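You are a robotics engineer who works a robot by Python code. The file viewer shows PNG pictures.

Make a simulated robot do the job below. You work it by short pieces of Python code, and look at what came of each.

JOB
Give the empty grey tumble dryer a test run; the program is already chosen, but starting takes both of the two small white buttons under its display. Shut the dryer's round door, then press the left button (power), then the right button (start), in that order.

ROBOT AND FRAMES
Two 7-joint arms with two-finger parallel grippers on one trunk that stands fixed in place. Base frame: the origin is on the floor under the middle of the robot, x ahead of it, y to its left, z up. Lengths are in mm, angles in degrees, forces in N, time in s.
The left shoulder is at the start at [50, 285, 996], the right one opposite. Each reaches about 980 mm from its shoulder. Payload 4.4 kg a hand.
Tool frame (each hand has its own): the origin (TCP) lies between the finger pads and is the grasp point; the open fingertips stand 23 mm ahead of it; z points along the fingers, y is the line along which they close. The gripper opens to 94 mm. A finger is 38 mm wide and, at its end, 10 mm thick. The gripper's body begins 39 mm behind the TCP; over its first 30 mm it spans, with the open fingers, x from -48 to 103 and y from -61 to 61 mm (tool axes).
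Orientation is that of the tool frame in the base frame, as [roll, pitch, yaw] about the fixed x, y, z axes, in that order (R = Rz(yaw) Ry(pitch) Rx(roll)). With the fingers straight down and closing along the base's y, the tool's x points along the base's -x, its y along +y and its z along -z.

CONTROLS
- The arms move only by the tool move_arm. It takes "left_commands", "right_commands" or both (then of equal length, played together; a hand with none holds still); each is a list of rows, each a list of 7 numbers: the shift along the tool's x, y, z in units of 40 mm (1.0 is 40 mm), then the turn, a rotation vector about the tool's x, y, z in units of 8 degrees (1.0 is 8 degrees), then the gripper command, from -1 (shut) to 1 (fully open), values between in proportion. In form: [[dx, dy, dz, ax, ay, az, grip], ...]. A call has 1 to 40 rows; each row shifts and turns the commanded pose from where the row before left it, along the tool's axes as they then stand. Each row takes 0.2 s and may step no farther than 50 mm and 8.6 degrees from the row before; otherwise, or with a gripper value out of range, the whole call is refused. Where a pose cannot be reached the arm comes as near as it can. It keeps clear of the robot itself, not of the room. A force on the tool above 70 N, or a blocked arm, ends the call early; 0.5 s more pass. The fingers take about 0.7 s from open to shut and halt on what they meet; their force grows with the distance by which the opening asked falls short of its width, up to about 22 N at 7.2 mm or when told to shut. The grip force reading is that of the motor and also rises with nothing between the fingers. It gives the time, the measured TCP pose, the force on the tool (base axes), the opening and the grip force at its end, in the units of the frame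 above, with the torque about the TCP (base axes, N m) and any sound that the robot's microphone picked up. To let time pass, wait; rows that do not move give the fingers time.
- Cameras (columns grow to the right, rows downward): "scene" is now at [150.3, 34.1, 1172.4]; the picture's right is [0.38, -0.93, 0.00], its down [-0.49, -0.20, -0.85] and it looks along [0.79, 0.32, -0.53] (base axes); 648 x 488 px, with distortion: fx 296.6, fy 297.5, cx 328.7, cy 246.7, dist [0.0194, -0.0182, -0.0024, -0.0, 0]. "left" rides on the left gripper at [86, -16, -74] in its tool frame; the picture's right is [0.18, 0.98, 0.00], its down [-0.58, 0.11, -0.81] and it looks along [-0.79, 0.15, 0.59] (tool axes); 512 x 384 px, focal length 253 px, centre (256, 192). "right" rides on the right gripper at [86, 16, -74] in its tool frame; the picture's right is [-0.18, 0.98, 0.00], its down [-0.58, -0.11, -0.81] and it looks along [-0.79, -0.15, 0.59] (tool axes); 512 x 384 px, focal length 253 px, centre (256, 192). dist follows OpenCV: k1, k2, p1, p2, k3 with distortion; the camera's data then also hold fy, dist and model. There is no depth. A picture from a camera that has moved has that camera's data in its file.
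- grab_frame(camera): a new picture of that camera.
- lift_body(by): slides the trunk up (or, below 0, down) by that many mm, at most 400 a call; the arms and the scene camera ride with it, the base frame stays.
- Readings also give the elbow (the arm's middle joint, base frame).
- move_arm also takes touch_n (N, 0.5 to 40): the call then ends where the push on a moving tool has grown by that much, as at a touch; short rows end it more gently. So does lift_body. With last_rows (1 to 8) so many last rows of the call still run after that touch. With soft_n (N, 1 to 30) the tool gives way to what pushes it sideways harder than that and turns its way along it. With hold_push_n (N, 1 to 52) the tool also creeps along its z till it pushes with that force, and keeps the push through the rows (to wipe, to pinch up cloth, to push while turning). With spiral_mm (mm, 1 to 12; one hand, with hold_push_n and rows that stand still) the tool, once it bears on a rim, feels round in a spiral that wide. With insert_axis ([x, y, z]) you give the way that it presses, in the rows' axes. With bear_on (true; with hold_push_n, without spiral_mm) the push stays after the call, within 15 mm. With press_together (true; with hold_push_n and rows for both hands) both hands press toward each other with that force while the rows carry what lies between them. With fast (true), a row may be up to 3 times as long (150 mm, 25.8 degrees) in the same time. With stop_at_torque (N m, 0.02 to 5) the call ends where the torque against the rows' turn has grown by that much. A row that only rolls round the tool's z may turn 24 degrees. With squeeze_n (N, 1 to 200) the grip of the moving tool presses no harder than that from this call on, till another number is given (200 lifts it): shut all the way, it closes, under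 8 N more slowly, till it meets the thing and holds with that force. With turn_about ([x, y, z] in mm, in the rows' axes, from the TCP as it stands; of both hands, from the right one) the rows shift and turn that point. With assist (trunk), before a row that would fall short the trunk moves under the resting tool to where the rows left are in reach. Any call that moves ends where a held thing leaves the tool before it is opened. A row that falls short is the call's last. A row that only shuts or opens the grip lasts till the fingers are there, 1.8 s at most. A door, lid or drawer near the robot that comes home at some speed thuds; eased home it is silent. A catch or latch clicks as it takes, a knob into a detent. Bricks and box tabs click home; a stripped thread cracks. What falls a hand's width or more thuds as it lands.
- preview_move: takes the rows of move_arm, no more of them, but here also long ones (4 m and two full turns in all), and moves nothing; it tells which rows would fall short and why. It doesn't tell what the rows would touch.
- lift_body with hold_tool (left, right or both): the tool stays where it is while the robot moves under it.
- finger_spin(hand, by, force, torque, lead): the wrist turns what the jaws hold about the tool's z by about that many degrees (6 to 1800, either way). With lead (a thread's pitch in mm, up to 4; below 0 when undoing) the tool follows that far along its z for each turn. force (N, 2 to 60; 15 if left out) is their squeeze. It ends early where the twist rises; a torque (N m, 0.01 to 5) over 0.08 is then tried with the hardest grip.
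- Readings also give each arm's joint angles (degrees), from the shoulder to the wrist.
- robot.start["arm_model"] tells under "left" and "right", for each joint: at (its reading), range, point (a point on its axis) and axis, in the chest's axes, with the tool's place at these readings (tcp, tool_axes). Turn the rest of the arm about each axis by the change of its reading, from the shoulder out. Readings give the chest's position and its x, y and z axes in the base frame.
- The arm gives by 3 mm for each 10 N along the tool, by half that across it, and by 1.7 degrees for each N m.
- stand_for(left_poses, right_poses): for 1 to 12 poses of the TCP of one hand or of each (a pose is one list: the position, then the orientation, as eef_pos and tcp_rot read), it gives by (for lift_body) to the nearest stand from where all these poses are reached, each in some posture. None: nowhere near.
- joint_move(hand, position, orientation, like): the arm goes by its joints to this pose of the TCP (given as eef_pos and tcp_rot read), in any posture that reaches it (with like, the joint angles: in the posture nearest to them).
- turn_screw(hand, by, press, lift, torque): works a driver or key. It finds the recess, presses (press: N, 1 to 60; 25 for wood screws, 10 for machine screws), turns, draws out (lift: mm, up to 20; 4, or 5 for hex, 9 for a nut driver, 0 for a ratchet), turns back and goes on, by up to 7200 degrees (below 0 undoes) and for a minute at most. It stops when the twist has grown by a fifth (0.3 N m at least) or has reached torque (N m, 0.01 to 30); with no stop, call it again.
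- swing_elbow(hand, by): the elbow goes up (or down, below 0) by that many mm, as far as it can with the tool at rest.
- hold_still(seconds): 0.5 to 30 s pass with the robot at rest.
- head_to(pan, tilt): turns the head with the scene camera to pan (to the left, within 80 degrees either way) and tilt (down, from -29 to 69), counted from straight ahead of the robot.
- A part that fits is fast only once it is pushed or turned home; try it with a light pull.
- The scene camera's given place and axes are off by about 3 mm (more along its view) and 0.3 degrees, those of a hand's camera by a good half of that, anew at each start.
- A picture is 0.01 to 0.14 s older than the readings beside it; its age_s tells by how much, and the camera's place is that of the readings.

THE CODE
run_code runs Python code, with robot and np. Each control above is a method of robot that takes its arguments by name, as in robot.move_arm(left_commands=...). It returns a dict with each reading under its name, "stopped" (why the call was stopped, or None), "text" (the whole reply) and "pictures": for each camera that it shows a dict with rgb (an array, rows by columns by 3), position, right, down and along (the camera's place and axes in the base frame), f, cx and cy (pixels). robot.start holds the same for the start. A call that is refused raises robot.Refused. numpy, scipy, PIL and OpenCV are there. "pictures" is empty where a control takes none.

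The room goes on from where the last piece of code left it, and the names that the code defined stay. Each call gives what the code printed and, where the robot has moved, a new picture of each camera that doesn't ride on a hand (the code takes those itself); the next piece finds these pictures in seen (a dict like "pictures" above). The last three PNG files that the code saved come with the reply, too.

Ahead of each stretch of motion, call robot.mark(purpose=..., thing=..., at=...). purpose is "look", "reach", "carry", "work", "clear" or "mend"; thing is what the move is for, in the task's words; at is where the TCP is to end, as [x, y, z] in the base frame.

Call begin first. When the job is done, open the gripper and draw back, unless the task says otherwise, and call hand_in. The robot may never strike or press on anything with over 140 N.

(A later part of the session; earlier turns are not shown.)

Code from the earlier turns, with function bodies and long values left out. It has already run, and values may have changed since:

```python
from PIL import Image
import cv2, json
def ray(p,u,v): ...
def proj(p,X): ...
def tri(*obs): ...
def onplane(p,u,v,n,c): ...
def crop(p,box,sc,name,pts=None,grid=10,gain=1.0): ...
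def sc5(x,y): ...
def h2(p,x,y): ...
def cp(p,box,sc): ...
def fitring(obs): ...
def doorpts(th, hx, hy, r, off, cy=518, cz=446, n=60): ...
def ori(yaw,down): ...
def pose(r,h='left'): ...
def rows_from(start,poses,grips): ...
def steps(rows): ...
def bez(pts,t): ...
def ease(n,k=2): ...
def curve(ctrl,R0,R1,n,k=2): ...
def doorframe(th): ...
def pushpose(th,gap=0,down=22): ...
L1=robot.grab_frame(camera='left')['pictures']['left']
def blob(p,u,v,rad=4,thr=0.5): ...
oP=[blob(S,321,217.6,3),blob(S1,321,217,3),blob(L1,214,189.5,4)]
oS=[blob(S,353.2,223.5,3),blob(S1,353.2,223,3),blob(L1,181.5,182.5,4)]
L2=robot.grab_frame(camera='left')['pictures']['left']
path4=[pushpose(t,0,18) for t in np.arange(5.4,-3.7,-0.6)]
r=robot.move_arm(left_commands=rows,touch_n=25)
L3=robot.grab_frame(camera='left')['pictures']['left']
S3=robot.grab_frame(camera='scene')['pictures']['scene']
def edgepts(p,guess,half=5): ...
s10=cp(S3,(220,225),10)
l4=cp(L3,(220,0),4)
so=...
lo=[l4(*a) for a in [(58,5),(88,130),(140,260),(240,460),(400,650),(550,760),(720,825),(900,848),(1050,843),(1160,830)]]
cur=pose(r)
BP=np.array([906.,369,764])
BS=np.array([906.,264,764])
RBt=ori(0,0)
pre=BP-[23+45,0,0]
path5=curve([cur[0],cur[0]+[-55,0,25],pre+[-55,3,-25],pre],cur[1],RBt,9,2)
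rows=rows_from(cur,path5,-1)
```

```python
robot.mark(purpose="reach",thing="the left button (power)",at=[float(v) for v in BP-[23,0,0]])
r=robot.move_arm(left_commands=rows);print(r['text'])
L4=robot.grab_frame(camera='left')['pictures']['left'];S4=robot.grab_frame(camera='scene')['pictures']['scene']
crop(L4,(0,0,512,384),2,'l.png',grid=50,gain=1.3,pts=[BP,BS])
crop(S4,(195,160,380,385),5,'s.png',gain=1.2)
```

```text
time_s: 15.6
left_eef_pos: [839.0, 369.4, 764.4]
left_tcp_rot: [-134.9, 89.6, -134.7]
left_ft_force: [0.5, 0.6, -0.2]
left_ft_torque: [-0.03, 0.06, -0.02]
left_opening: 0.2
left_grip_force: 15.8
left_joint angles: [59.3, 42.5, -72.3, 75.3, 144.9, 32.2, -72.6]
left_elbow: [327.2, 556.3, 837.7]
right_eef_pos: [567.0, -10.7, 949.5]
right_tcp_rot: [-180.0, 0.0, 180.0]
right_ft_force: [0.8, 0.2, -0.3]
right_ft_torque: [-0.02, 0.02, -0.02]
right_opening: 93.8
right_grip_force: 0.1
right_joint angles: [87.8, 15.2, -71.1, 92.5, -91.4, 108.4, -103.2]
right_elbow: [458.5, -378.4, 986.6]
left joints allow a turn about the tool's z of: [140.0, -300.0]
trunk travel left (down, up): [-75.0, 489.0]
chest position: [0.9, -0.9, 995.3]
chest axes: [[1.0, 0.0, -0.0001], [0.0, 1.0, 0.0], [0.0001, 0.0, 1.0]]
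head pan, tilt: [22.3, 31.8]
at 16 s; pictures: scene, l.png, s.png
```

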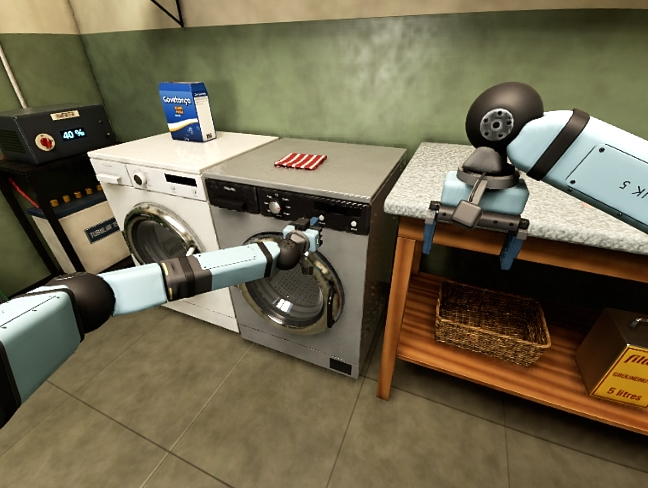

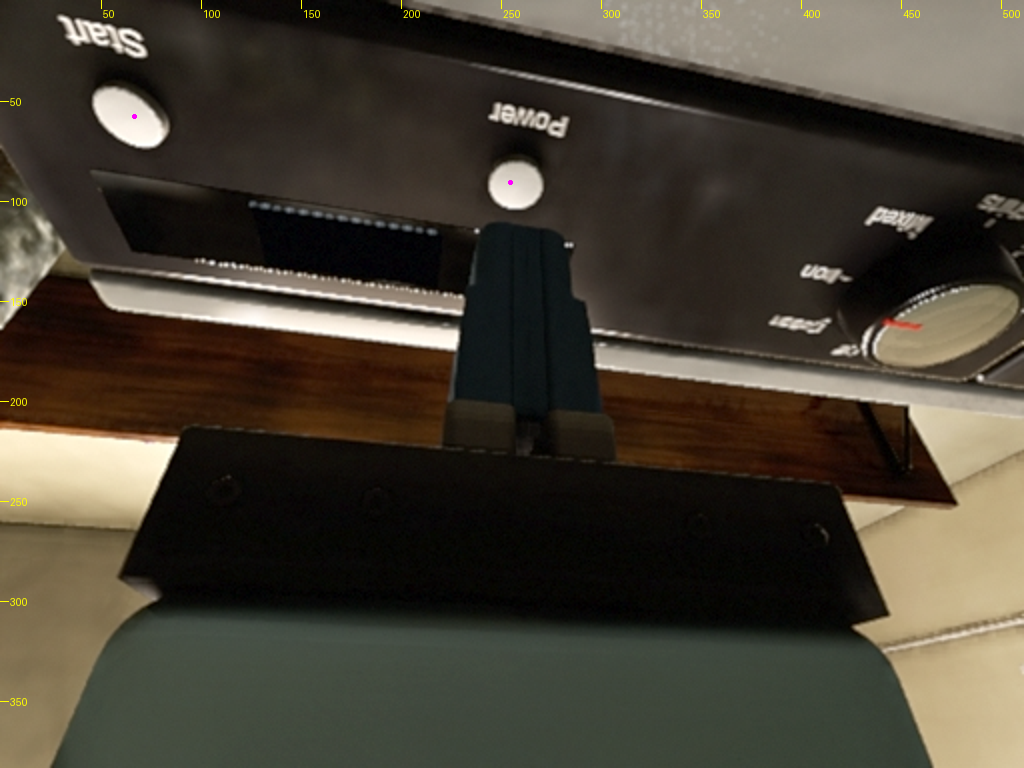

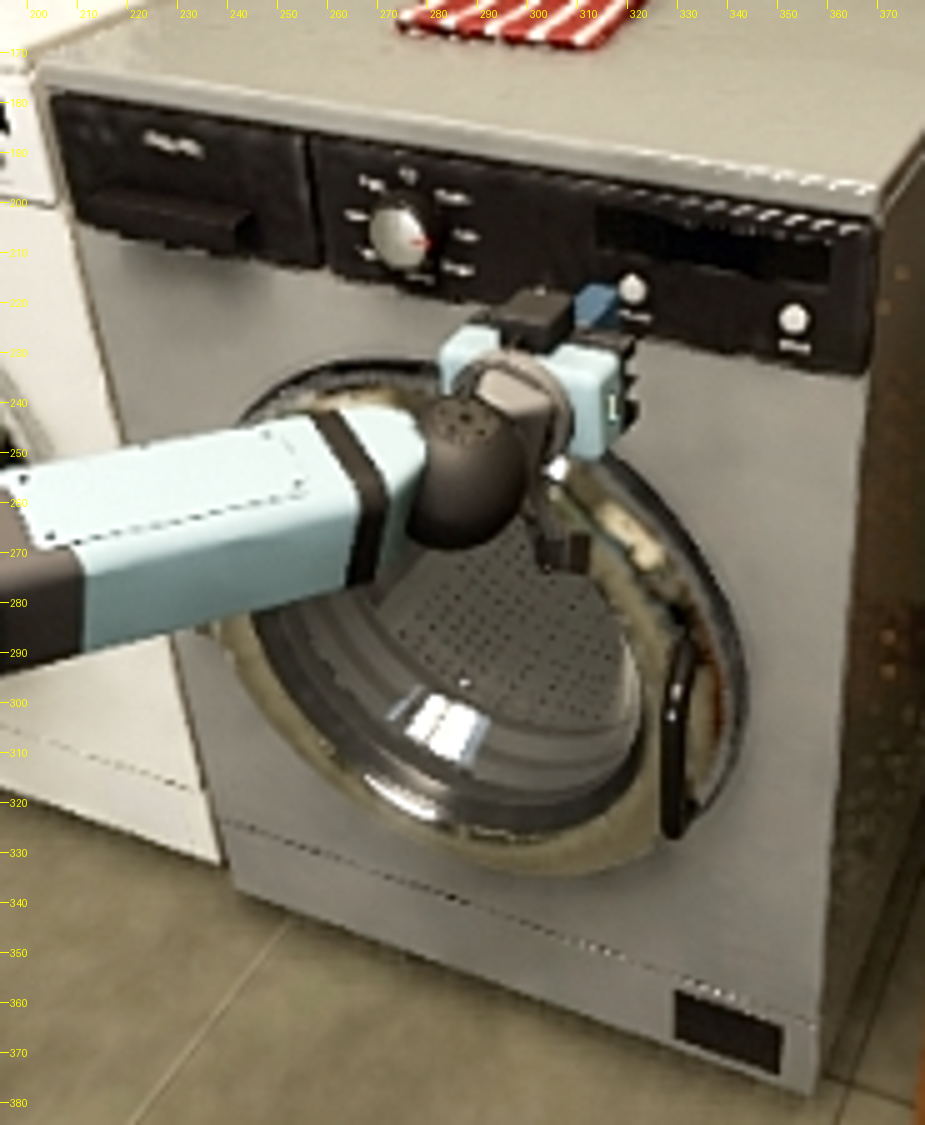

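```python
def bigblob(p,u,v,rad=24):
    g=p['rgb'].astype(float).mean(2)
    m=(g>150).astype(np.uint8);n,lab,st,ce=cv2.connectedComponentsWithStats(m)
    k=lab[int(v),int(u)];return (p,ce[k][0],ce[k][1]),st[k]
bp,st=bigblob(L4,257,92);bs,st2=bigblob(L4,65,57);print(bp[1:],st,bs[1:],st2)
print(tri(bp,bp,bp,oP[0],oP[2]),tri(bs,bs,bs,oS[0],oS[2]))
print(tri(bp,oP[2]),tri(bs,oS[2]))
for x in (902,904,906): print(onplane(*bp,[1,0,0],x).round(1),onplane(*bs,[1,0,0],x).round(1))
crop(L4,(220,40,310,140),10,'l.png',gain=2.0)
crop(L4,(20,0,120,100),10,'r.png',gain=2.0)
```

```text
(np.float64(257.3717391304348), np.float64(92.5391304347826)) [245  82  26  22 460] (np.float64(63.90204678362573), np.float64(58.68421052631579)) [ 47  44  36  30 684]
(array([904.21735274, 369.89057096, 763.47740182]), [0.7, 0.7, 0.7, 2.6, 3.4]) (array([904.42916088, 263.51740182, 763.45165514]), [0.3, 0.3, 0.3, 2.8, 3.1])
(array([899.9342477 , 370.28292775, 760.50108816]), [0.7, 0.7]) (array([898.08541185, 267.70058309, 759.59458381]), [0.4, 0.4])
[902.  370.3 762.5] [902.  264.8 762.3]
[904.  370.6 763.7] [904.  263.5 763.5]
[906.  370.8 764.9] [906.  262.2 764.7]
at 16 s; pictures: l.png, r.png
```

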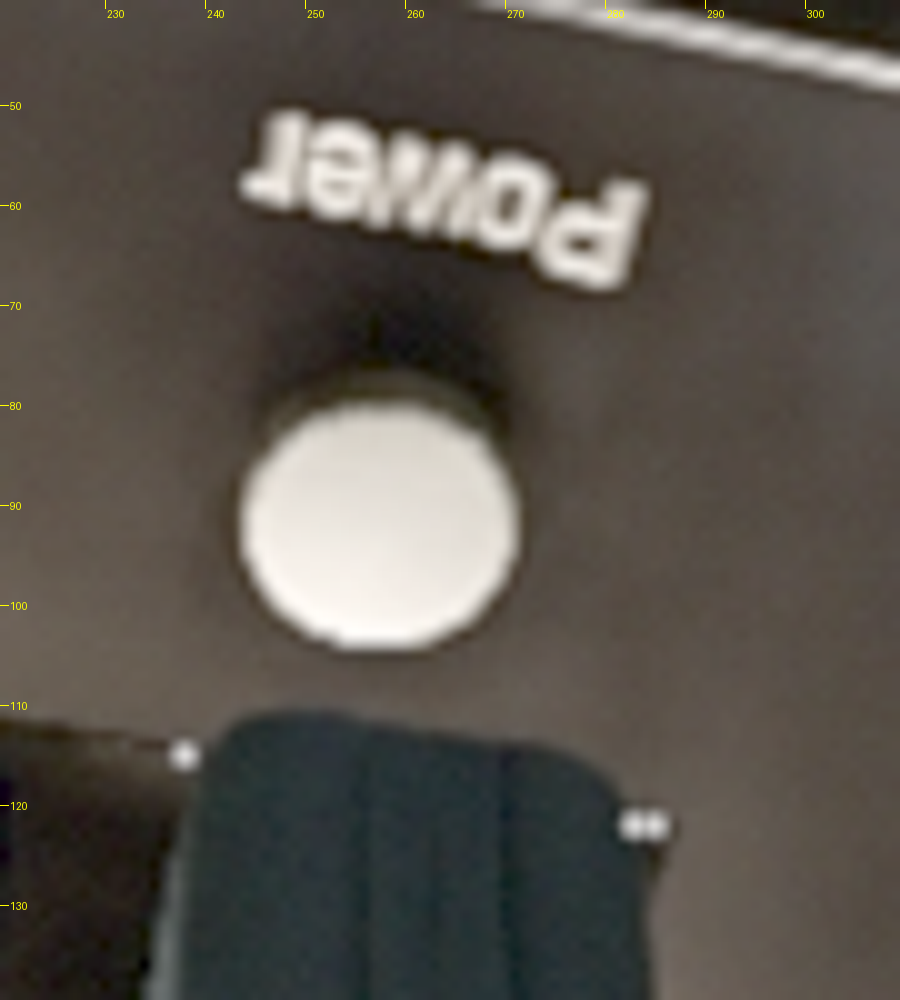

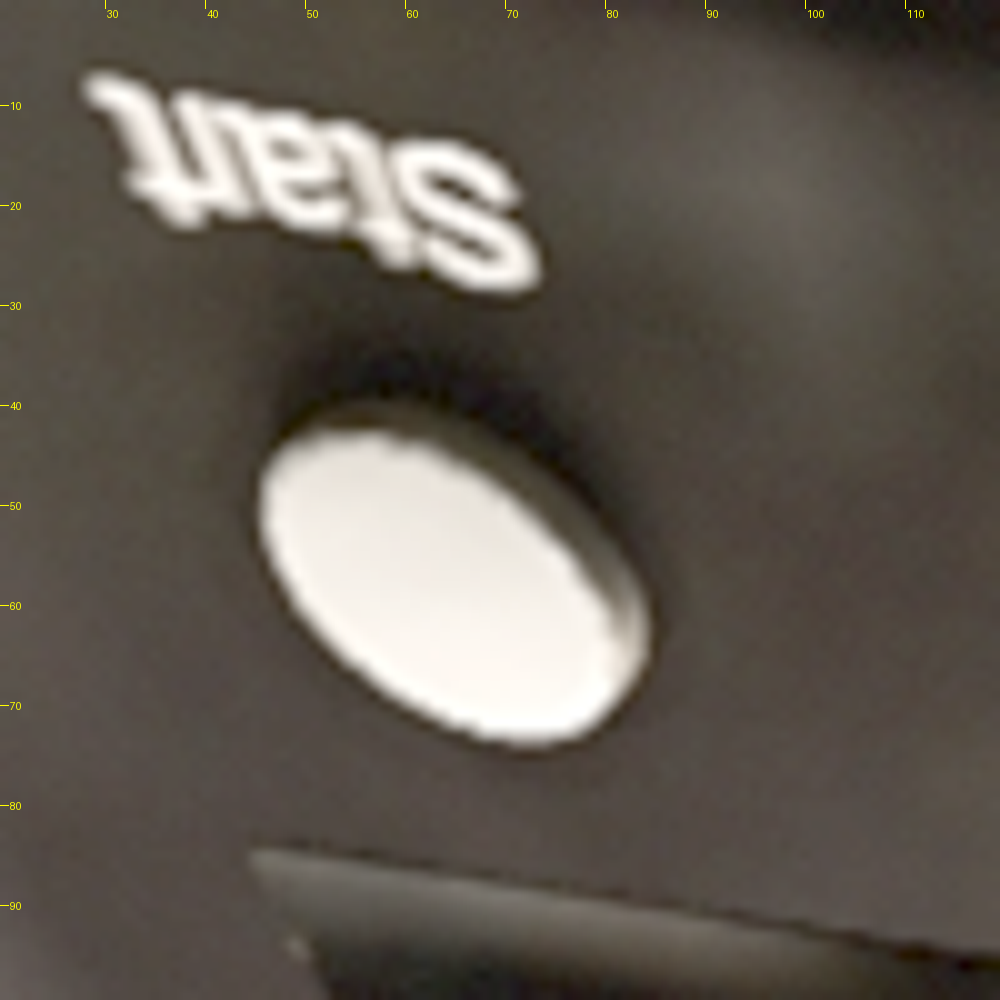

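```python
BP=np.array([902.,370.3,762.6]); BS=np.array([902.,264.6,762.5])
def press(r,B,touch=9,over=10):
    cur=pose(r); xc=B[0]-23
    x0=cur[0][0]; n1=max(1,int(np.ceil((xc-6-x0)/5)))
    ps=[(cur[0]+(np.array([xc-6,B[1],B[2]])-cur[0])*(i+1)/n1,RBt) for i in range(n1)]
    ps+=[(np.array([x,B[1],B[2]]),RBt) for x in np.arange(xc-4,xc+over+0.1,2.0)]
    rows=rows_from(cur,ps,-1)+[[0,0,-0.15,0,0,0,-1],[0,0,-0.3,0,0,0,-1]]
    robot.mark(purpose="work",thing="press the left button (power)" if B is BP else "press the right button (start)",at=[float(xc+3),float(B[1]),float(B[2])])
    return robot.move_arm(left_commands=rows,touch_n=touch,last_rows=2)
r=press(r,BP);print(r['text'])
L5=robot.grab_frame(camera='left')['pictures']['left'];S5=robot.grab_frame(camera='scene')['pictures']['scene']
crop(L5,(0,0,512,384),2,'l.png',grid=50,gain=1.3)
crop(S5,(280,180,380,260),10,'s.png',gain=1.2)
```

```text
time_s: 19.8
left_eef_pos: [861.9, 370.0, 764.0]
left_tcp_rot: [-10.0, 89.8, -9.9]
left_ft_force: [0.6, 0.1, 0.6]
left_ft_torque: [0.04, 0.02, 0.01]
left_opening: 0.2
left_grip_force: 15.3
left_joint angles: [59.9, 39.5, -71.3, 69.7, 142.3, 29.6, -71.0]
left_elbow: [344.4, 536.7, 830.2]
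right_eef_pos: [567.0, -10.8, 949.4]
right_tcp_rot: [-180.0, 0.0, 180.0]
right_ft_force: [-0.3, 0.9, 0.1]
right_ft_torque: [0.01, 0.01, -0.03]
right_opening: 93.8
right_grip_force: 0.1
right_joint angles: [87.8, 15.2, -71.1, 92.5, -91.4, 108.4, -103.2]
right_elbow: [458.5, -378.4, 986.6]
left joints allow a turn about the tool's z of: [150.0, -300.0]
a touch in row 14; it went on from row 16
trunk travel left (down, up): [-74.0, 489.0]
chest position: [0.9, -0.9, 995.3]
chest axes: [[1.0, 0.0, -0.0001], [0.0, 1.0, 0.0001], [0.0001, -0.0001, 1.0]]
head pan, tilt: [22.3, 31.8]
heard: click
at 20 s; pictures: scene, l.png, s.png
```

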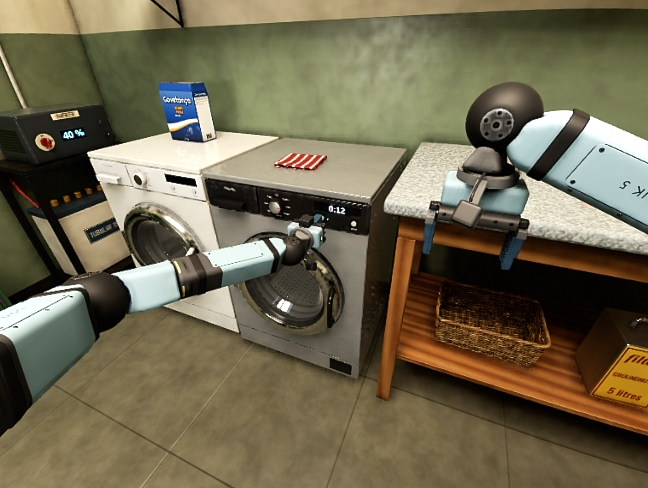

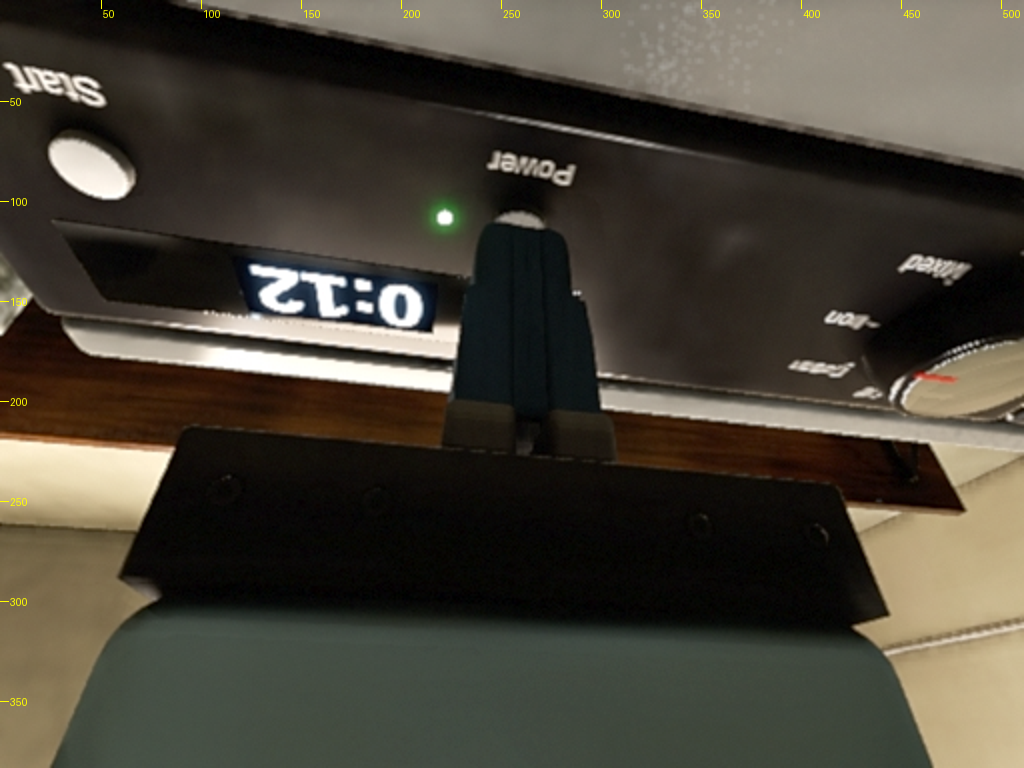

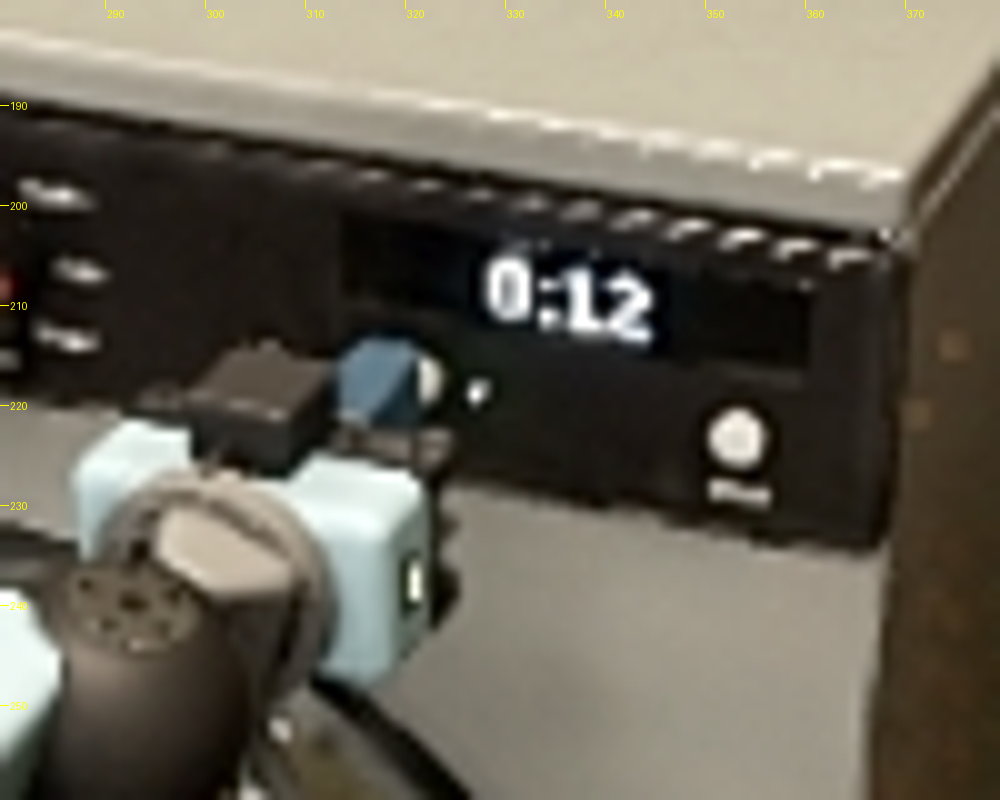

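```python
bs5,_=bigblob(L5,46,82)
print(onplane(*bs5,[1,0,0],900.5).round(1),onplane(*bs,[1,0,0],900.5).round(1))
BS=np.array([901.,265.3,762.0])
cur=pose(r); preS=BS-[23+16,0,0]
path6=curve([cur[0],cur[0]+[-8,-25,0],preS+[-12,12,0],preS],cur[1],RBt,5,1)
robot.mark(purpose="reach",thing="the right button (start)",at=[float(v) for v in BS-[23,0,0]])
r=robot.move_arm(left_commands=rows_from(cur,path6,-1));print(r['left_eef_pos'],r['left_tcp_rot'],r['left_ft_force'],r['stopped'])
L6=robot.grab_frame(camera='left')['pictures']['left']
if r['stopped'] is None and np.linalg.norm(np.array(r['left_eef_pos'])-preS)<4:
    r=press(r,BS);print(r['text'])
L7=robot.grab_frame(camera='left')['pictures']['left'];S7=robot.grab_frame(camera='scene')['pictures']['scene']
crop(L6,(0,0,512,384),2,'r.png',grid=50,gain=1.3)
crop(L7,(0,0,512,384),2,'l.png',grid=50,gain=1.3)
crop(S7,(195,160,380,385),5,'s.png',gain=1.2)
```

```text
[900.5 265.8 760.3] [900.5 265.8 761.4]
[863.9, 264.6, 760.4] [91.1, 89.7, 91.2] [0.4, 0.8, 0.5] None
time_s: 24.6
left_eef_pos: [863.7, 266.1, 762.2]
left_tcp_rot: [-23.2, 89.9, -23.6]
left_ft_force: [0.3, -0.1, -0.7]
left_ft_torque: [-0.01, -0.02, 0.0]
left_opening: 0.2
left_grip_force: 15.7
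left_joint angles: [60.6, 31.7, -72.6, 70.6, 146.4, 36.9, -77.7]
left_elbow: [371.0, 488.9, 818.8]
right_eef_pos: [567.0, -10.8, 949.4]
right_tcp_rot: [-180.0, 0.0, 180.0]
right_ft_force: [1.2, 0.0, 0.4]
right_ft_torque: [-0.02, 0.0, -0.02]
right_opening: 93.8
right_grip_force: 0.2
right_joint angles: [87.8, 15.2, -71.1, 92.5, -91.4, 108.4, -103.2]
right_elbow: [458.5, -378.4, 986.6]
left joints allow a turn about the tool's z of: [140.0, -330.0]
a touch in row 10; it went on from row 11
trunk travel left (down, up): [-74.0, 489.0]
chest position: [0.9, -0.9, 995.3]
chest axes: [[1.0, 0.0, -0.0002], [0.0, 1.0, 0.0], [0.0002, 0.0, 1.0]]
head pan, tilt: [22.3, 31.8]
heard: click
at 25 s; pictures: scene, r.png, l.png, s.png
```

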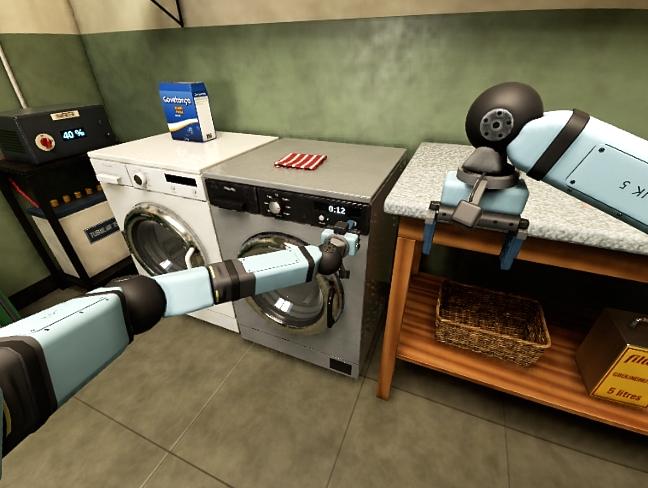

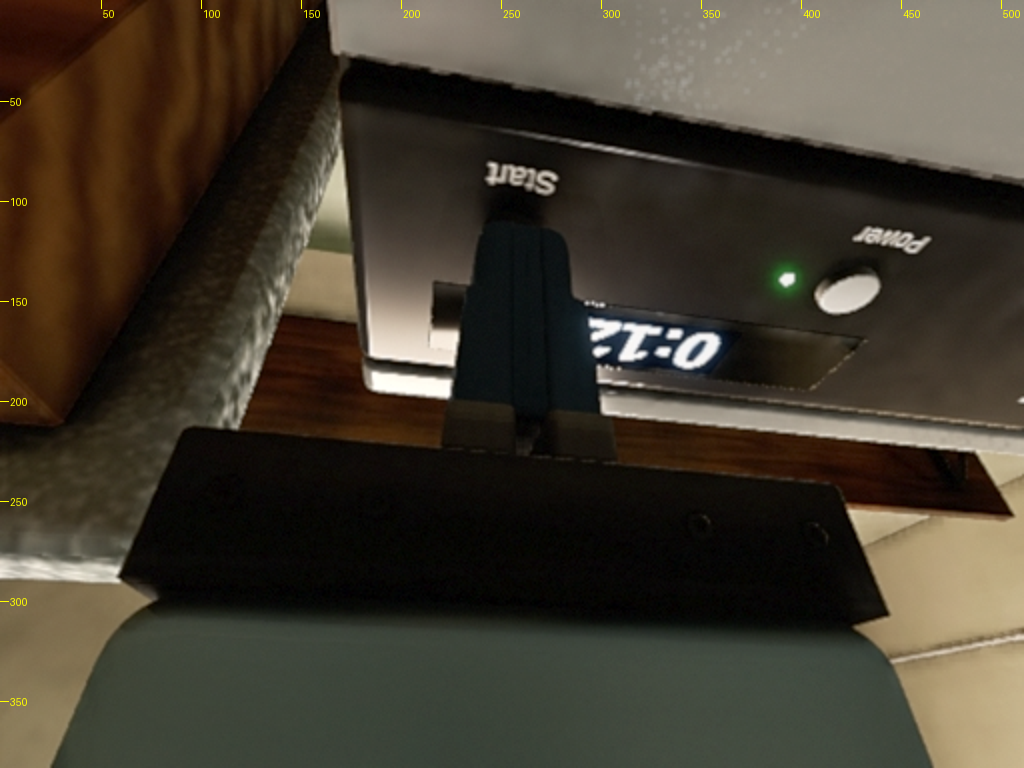

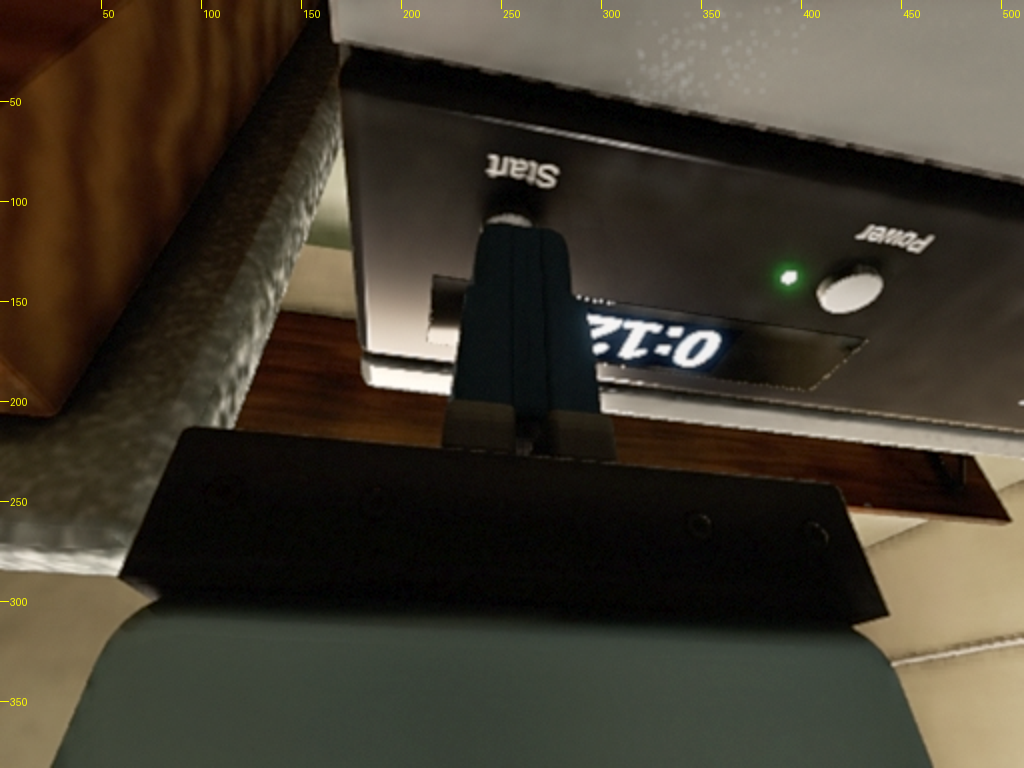

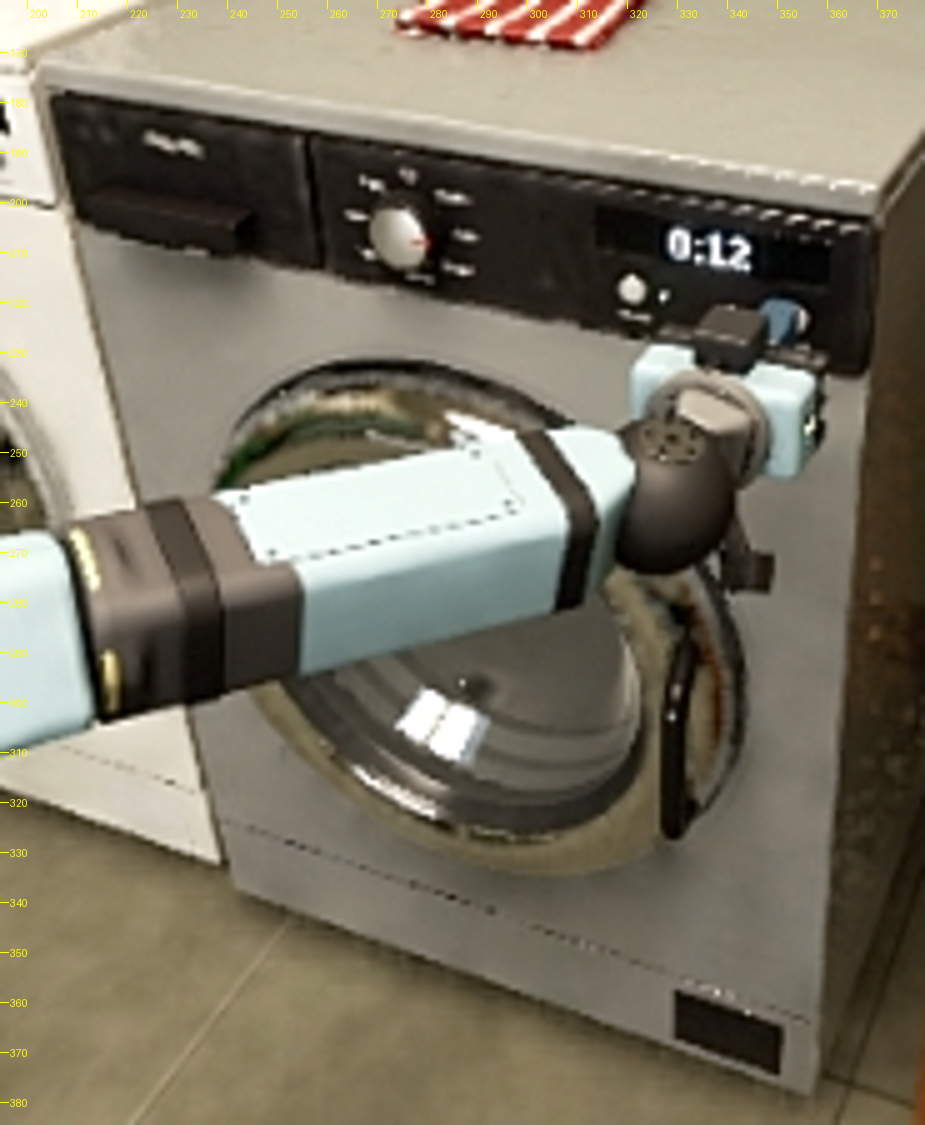

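```python
import time
fr=[];fl=[]
for i in range(4):
    q=robot.grab_frame(camera='scene');fr.append(q['pictures']['scene']);print(q.get('time_s'),q['text'][-120:].replace('\n',' | '))
    time.sleep(0.4)
ims=[Image.fromarray((255*(p['rgb']/255.)**(1/1.4)).astype(np.uint8)).crop((250,195,375,340)).resize((500,580),Image.BICUBIC) for p in [S4,S7]+fr]
W=Image.new('RGB',(1500,1160))
for i,im in enumerate(ims): W.paste(im,((i%3)*500,(i//3)*580))
W.save('s.png')
```

```text
None taken
None taken
None taken
None taken
at 29 s; pictures: s.png
```

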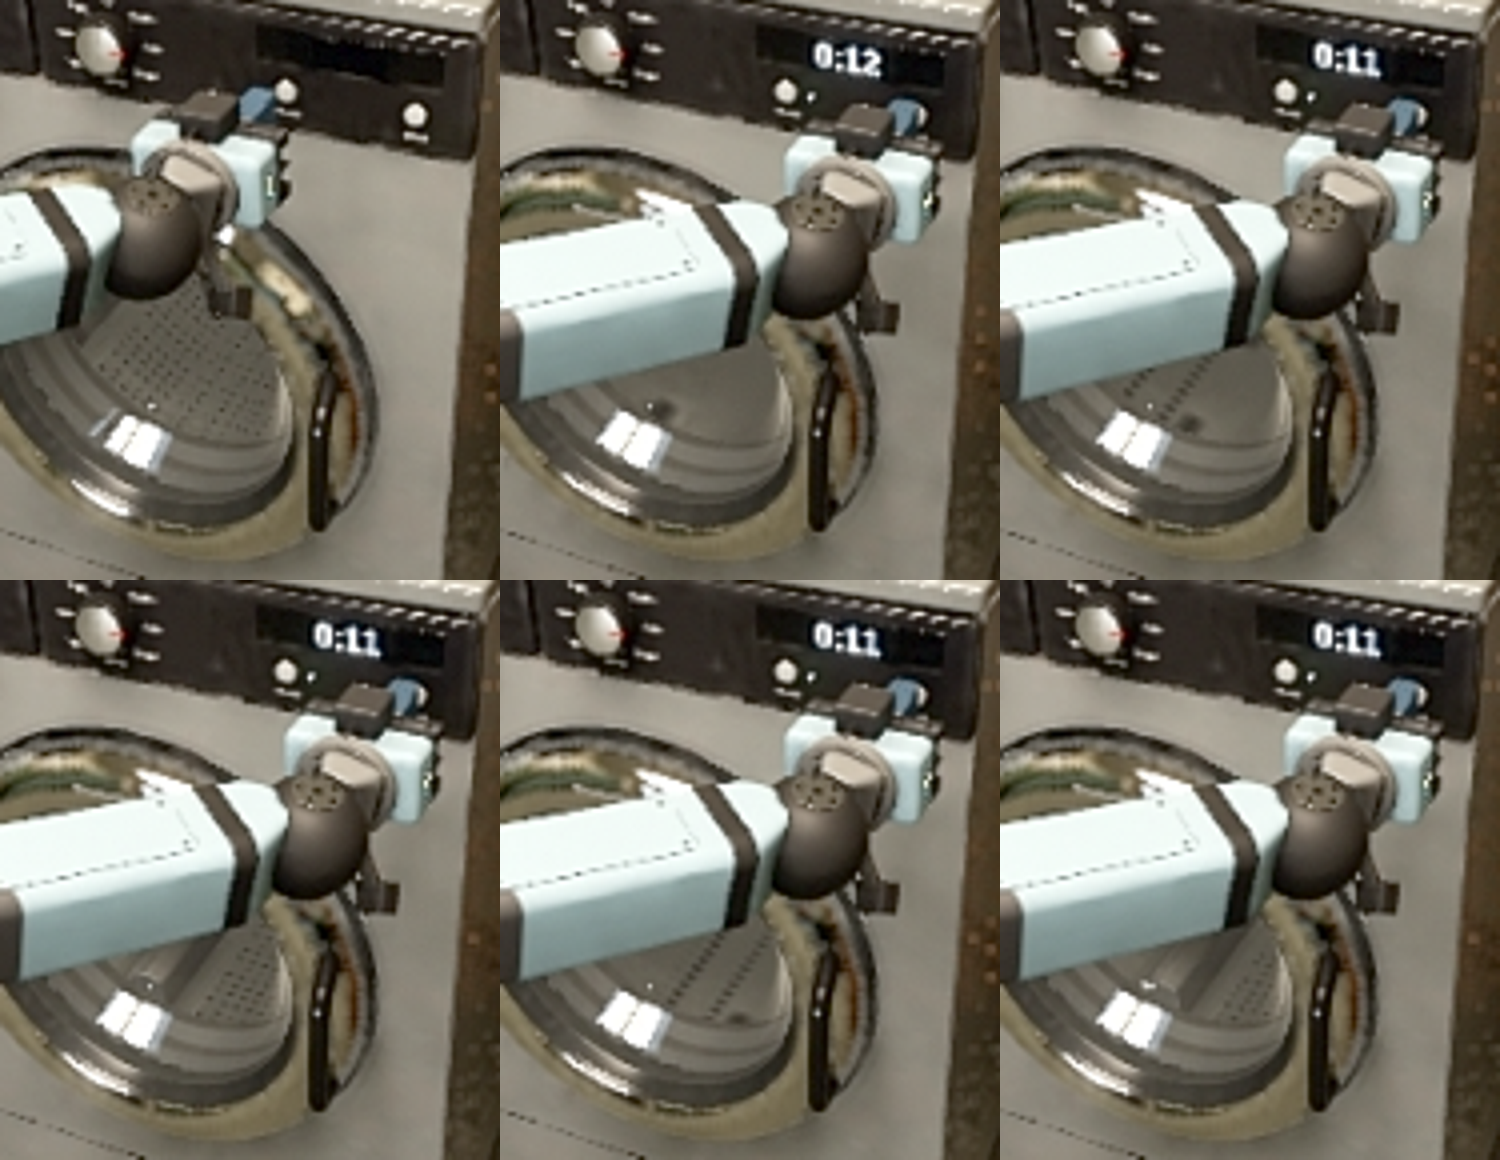

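```python
cur=pose(r); pe=np.array([640.,370,810])
path7=curve([cur[0],cur[0]+[-90,0,0],pe+[60,-35,-20],pe],cur[1],ori(0,15),8,2)
rows=rows_from(cur,path7,np.clip(np.linspace(-1,2,8),-1,1));print(steps(rows))
robot.mark(purpose="clear",thing="the tumble dryer",at=[float(v) for v in pe])
r=robot.move_arm(left_commands=rows);print(r['text'])
Sa=robot.grab_frame(camera='scene')['pictures']['scene'];La=robot.grab_frame(camera='left')['pictures']['left']
Sb=robot.grab_frame(camera='scene')['pictures']['scene']
W=Image.new('RGB',(1480,900))
for i,p in enumerate([Sa,Sb]): W.paste(Image.fromarray(p['rgb']).crop((195,160,380,385)).resize((740,900),Image.BICUBIC),(740*i,0))
W.save('s.png')
Image.fromarray(La['rgb']).rotate(180).resize((1024,768),Image.BICUBIC).save('l.png')
```

```text
(array([14.2, 28.4, 42.6, 42.6, 42.6, 42.6, 28.4, 14.2]), array([0.8, 1.7, 2.5, 2.5, 2.5, 2.5, 1.7, 0.8]))
time_s: 30.9
left_eef_pos: [732.3, 308.9, 780.4]
left_tcp_rot: [179.1, 82.3, 179.1]
left_ft_force: [-0.2, -0.2, 0.2]
left_ft_torque: [0.04, -0.02, 0.01]
left_opening: 81.0
left_grip_force: 0.0
left_joint angles: [71.2, 50.8, -92.4, 99.9, 163.3, 50.7, -77.8]
left_elbow: [316.7, 596.0, 906.5]
left hand out of reach, approached as far as the arm can: row 5 (row 5: joint 5 at its end (1 is at the shoulder); short by 29.0 mm and 2.0 degrees)
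right_eef_pos: [566.9, -10.8, 949.4]
right_tcp_rot: [-180.0, 0.0, 180.0]
right_ft_force: [0.0, 0.1, 0.9]
right_ft_torque: [0.02, -0.01, -0.05]
right_opening: 93.8
right_grip_force: 0.0
right_joint angles: [87.6, 15.3, -71.2, 92.7, -91.6, 108.2, -103.2]
right_elbow: [460.1, -378.2, 985.4]
left joints allow a turn about the tool's z of: [110.0, -260.0]
trunk travel left (down, up): [-74.0, 489.0]
chest position: [0.3, -0.6, 997.8]
chest axes: [[1.0, 0.0001, 0.0001], [-0.0001, 1.0, 0.0], [-0.0001, 0.0, 1.0]]
head pan, tilt: [22.3, 31.8]
at 32 s; pictures: scene, s.png, l.png
```

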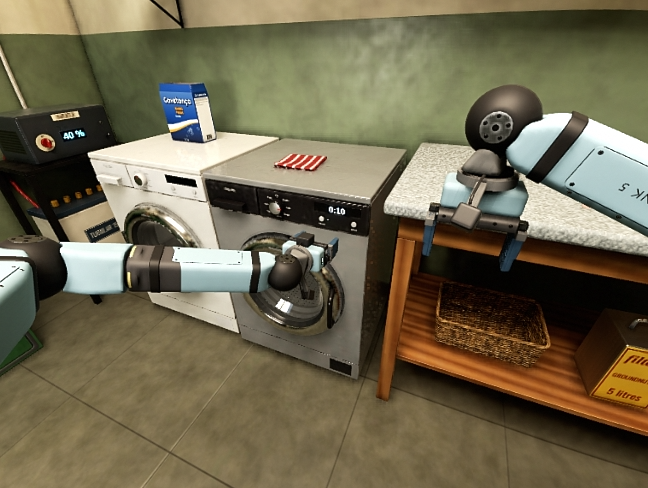

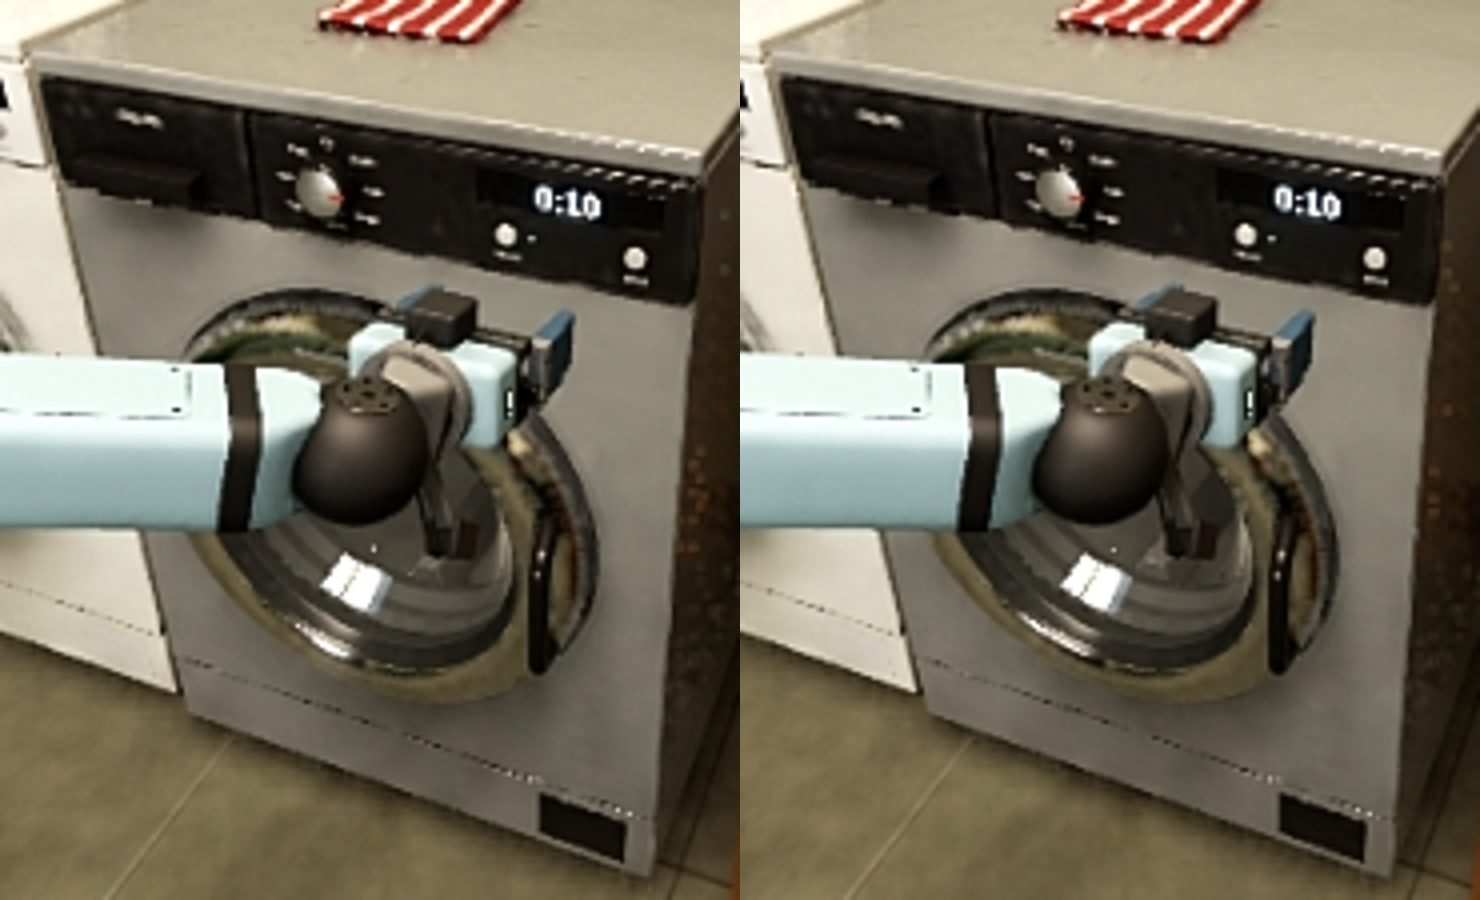

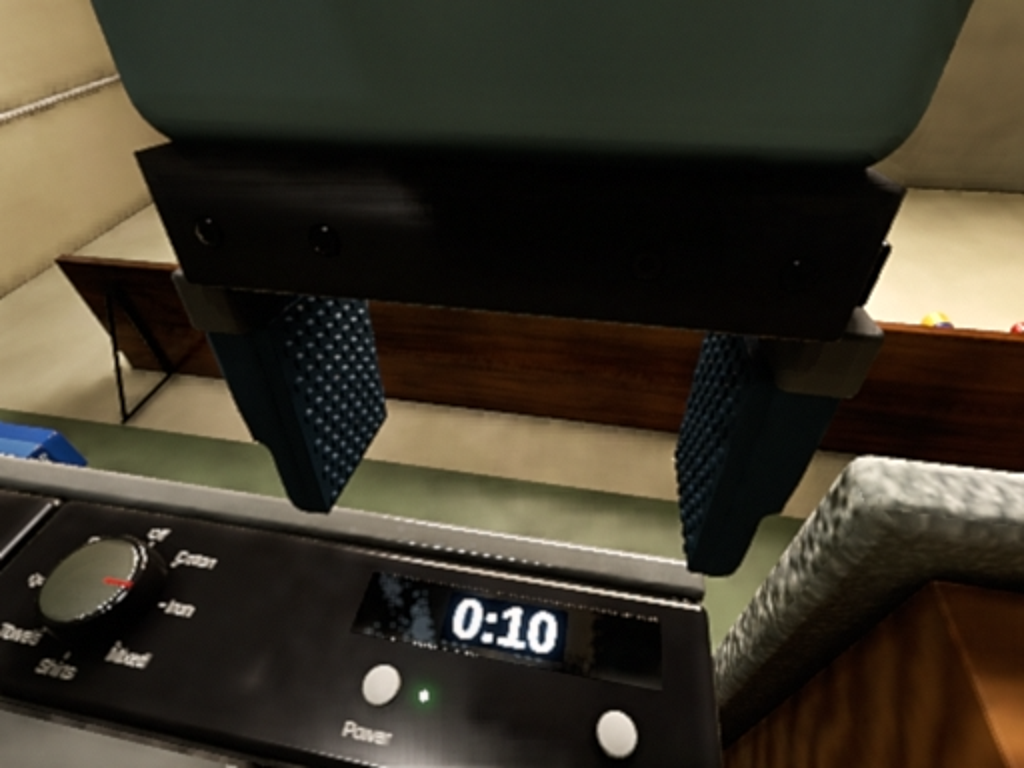

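Request:
hand_in()

```text
Handed in.
```

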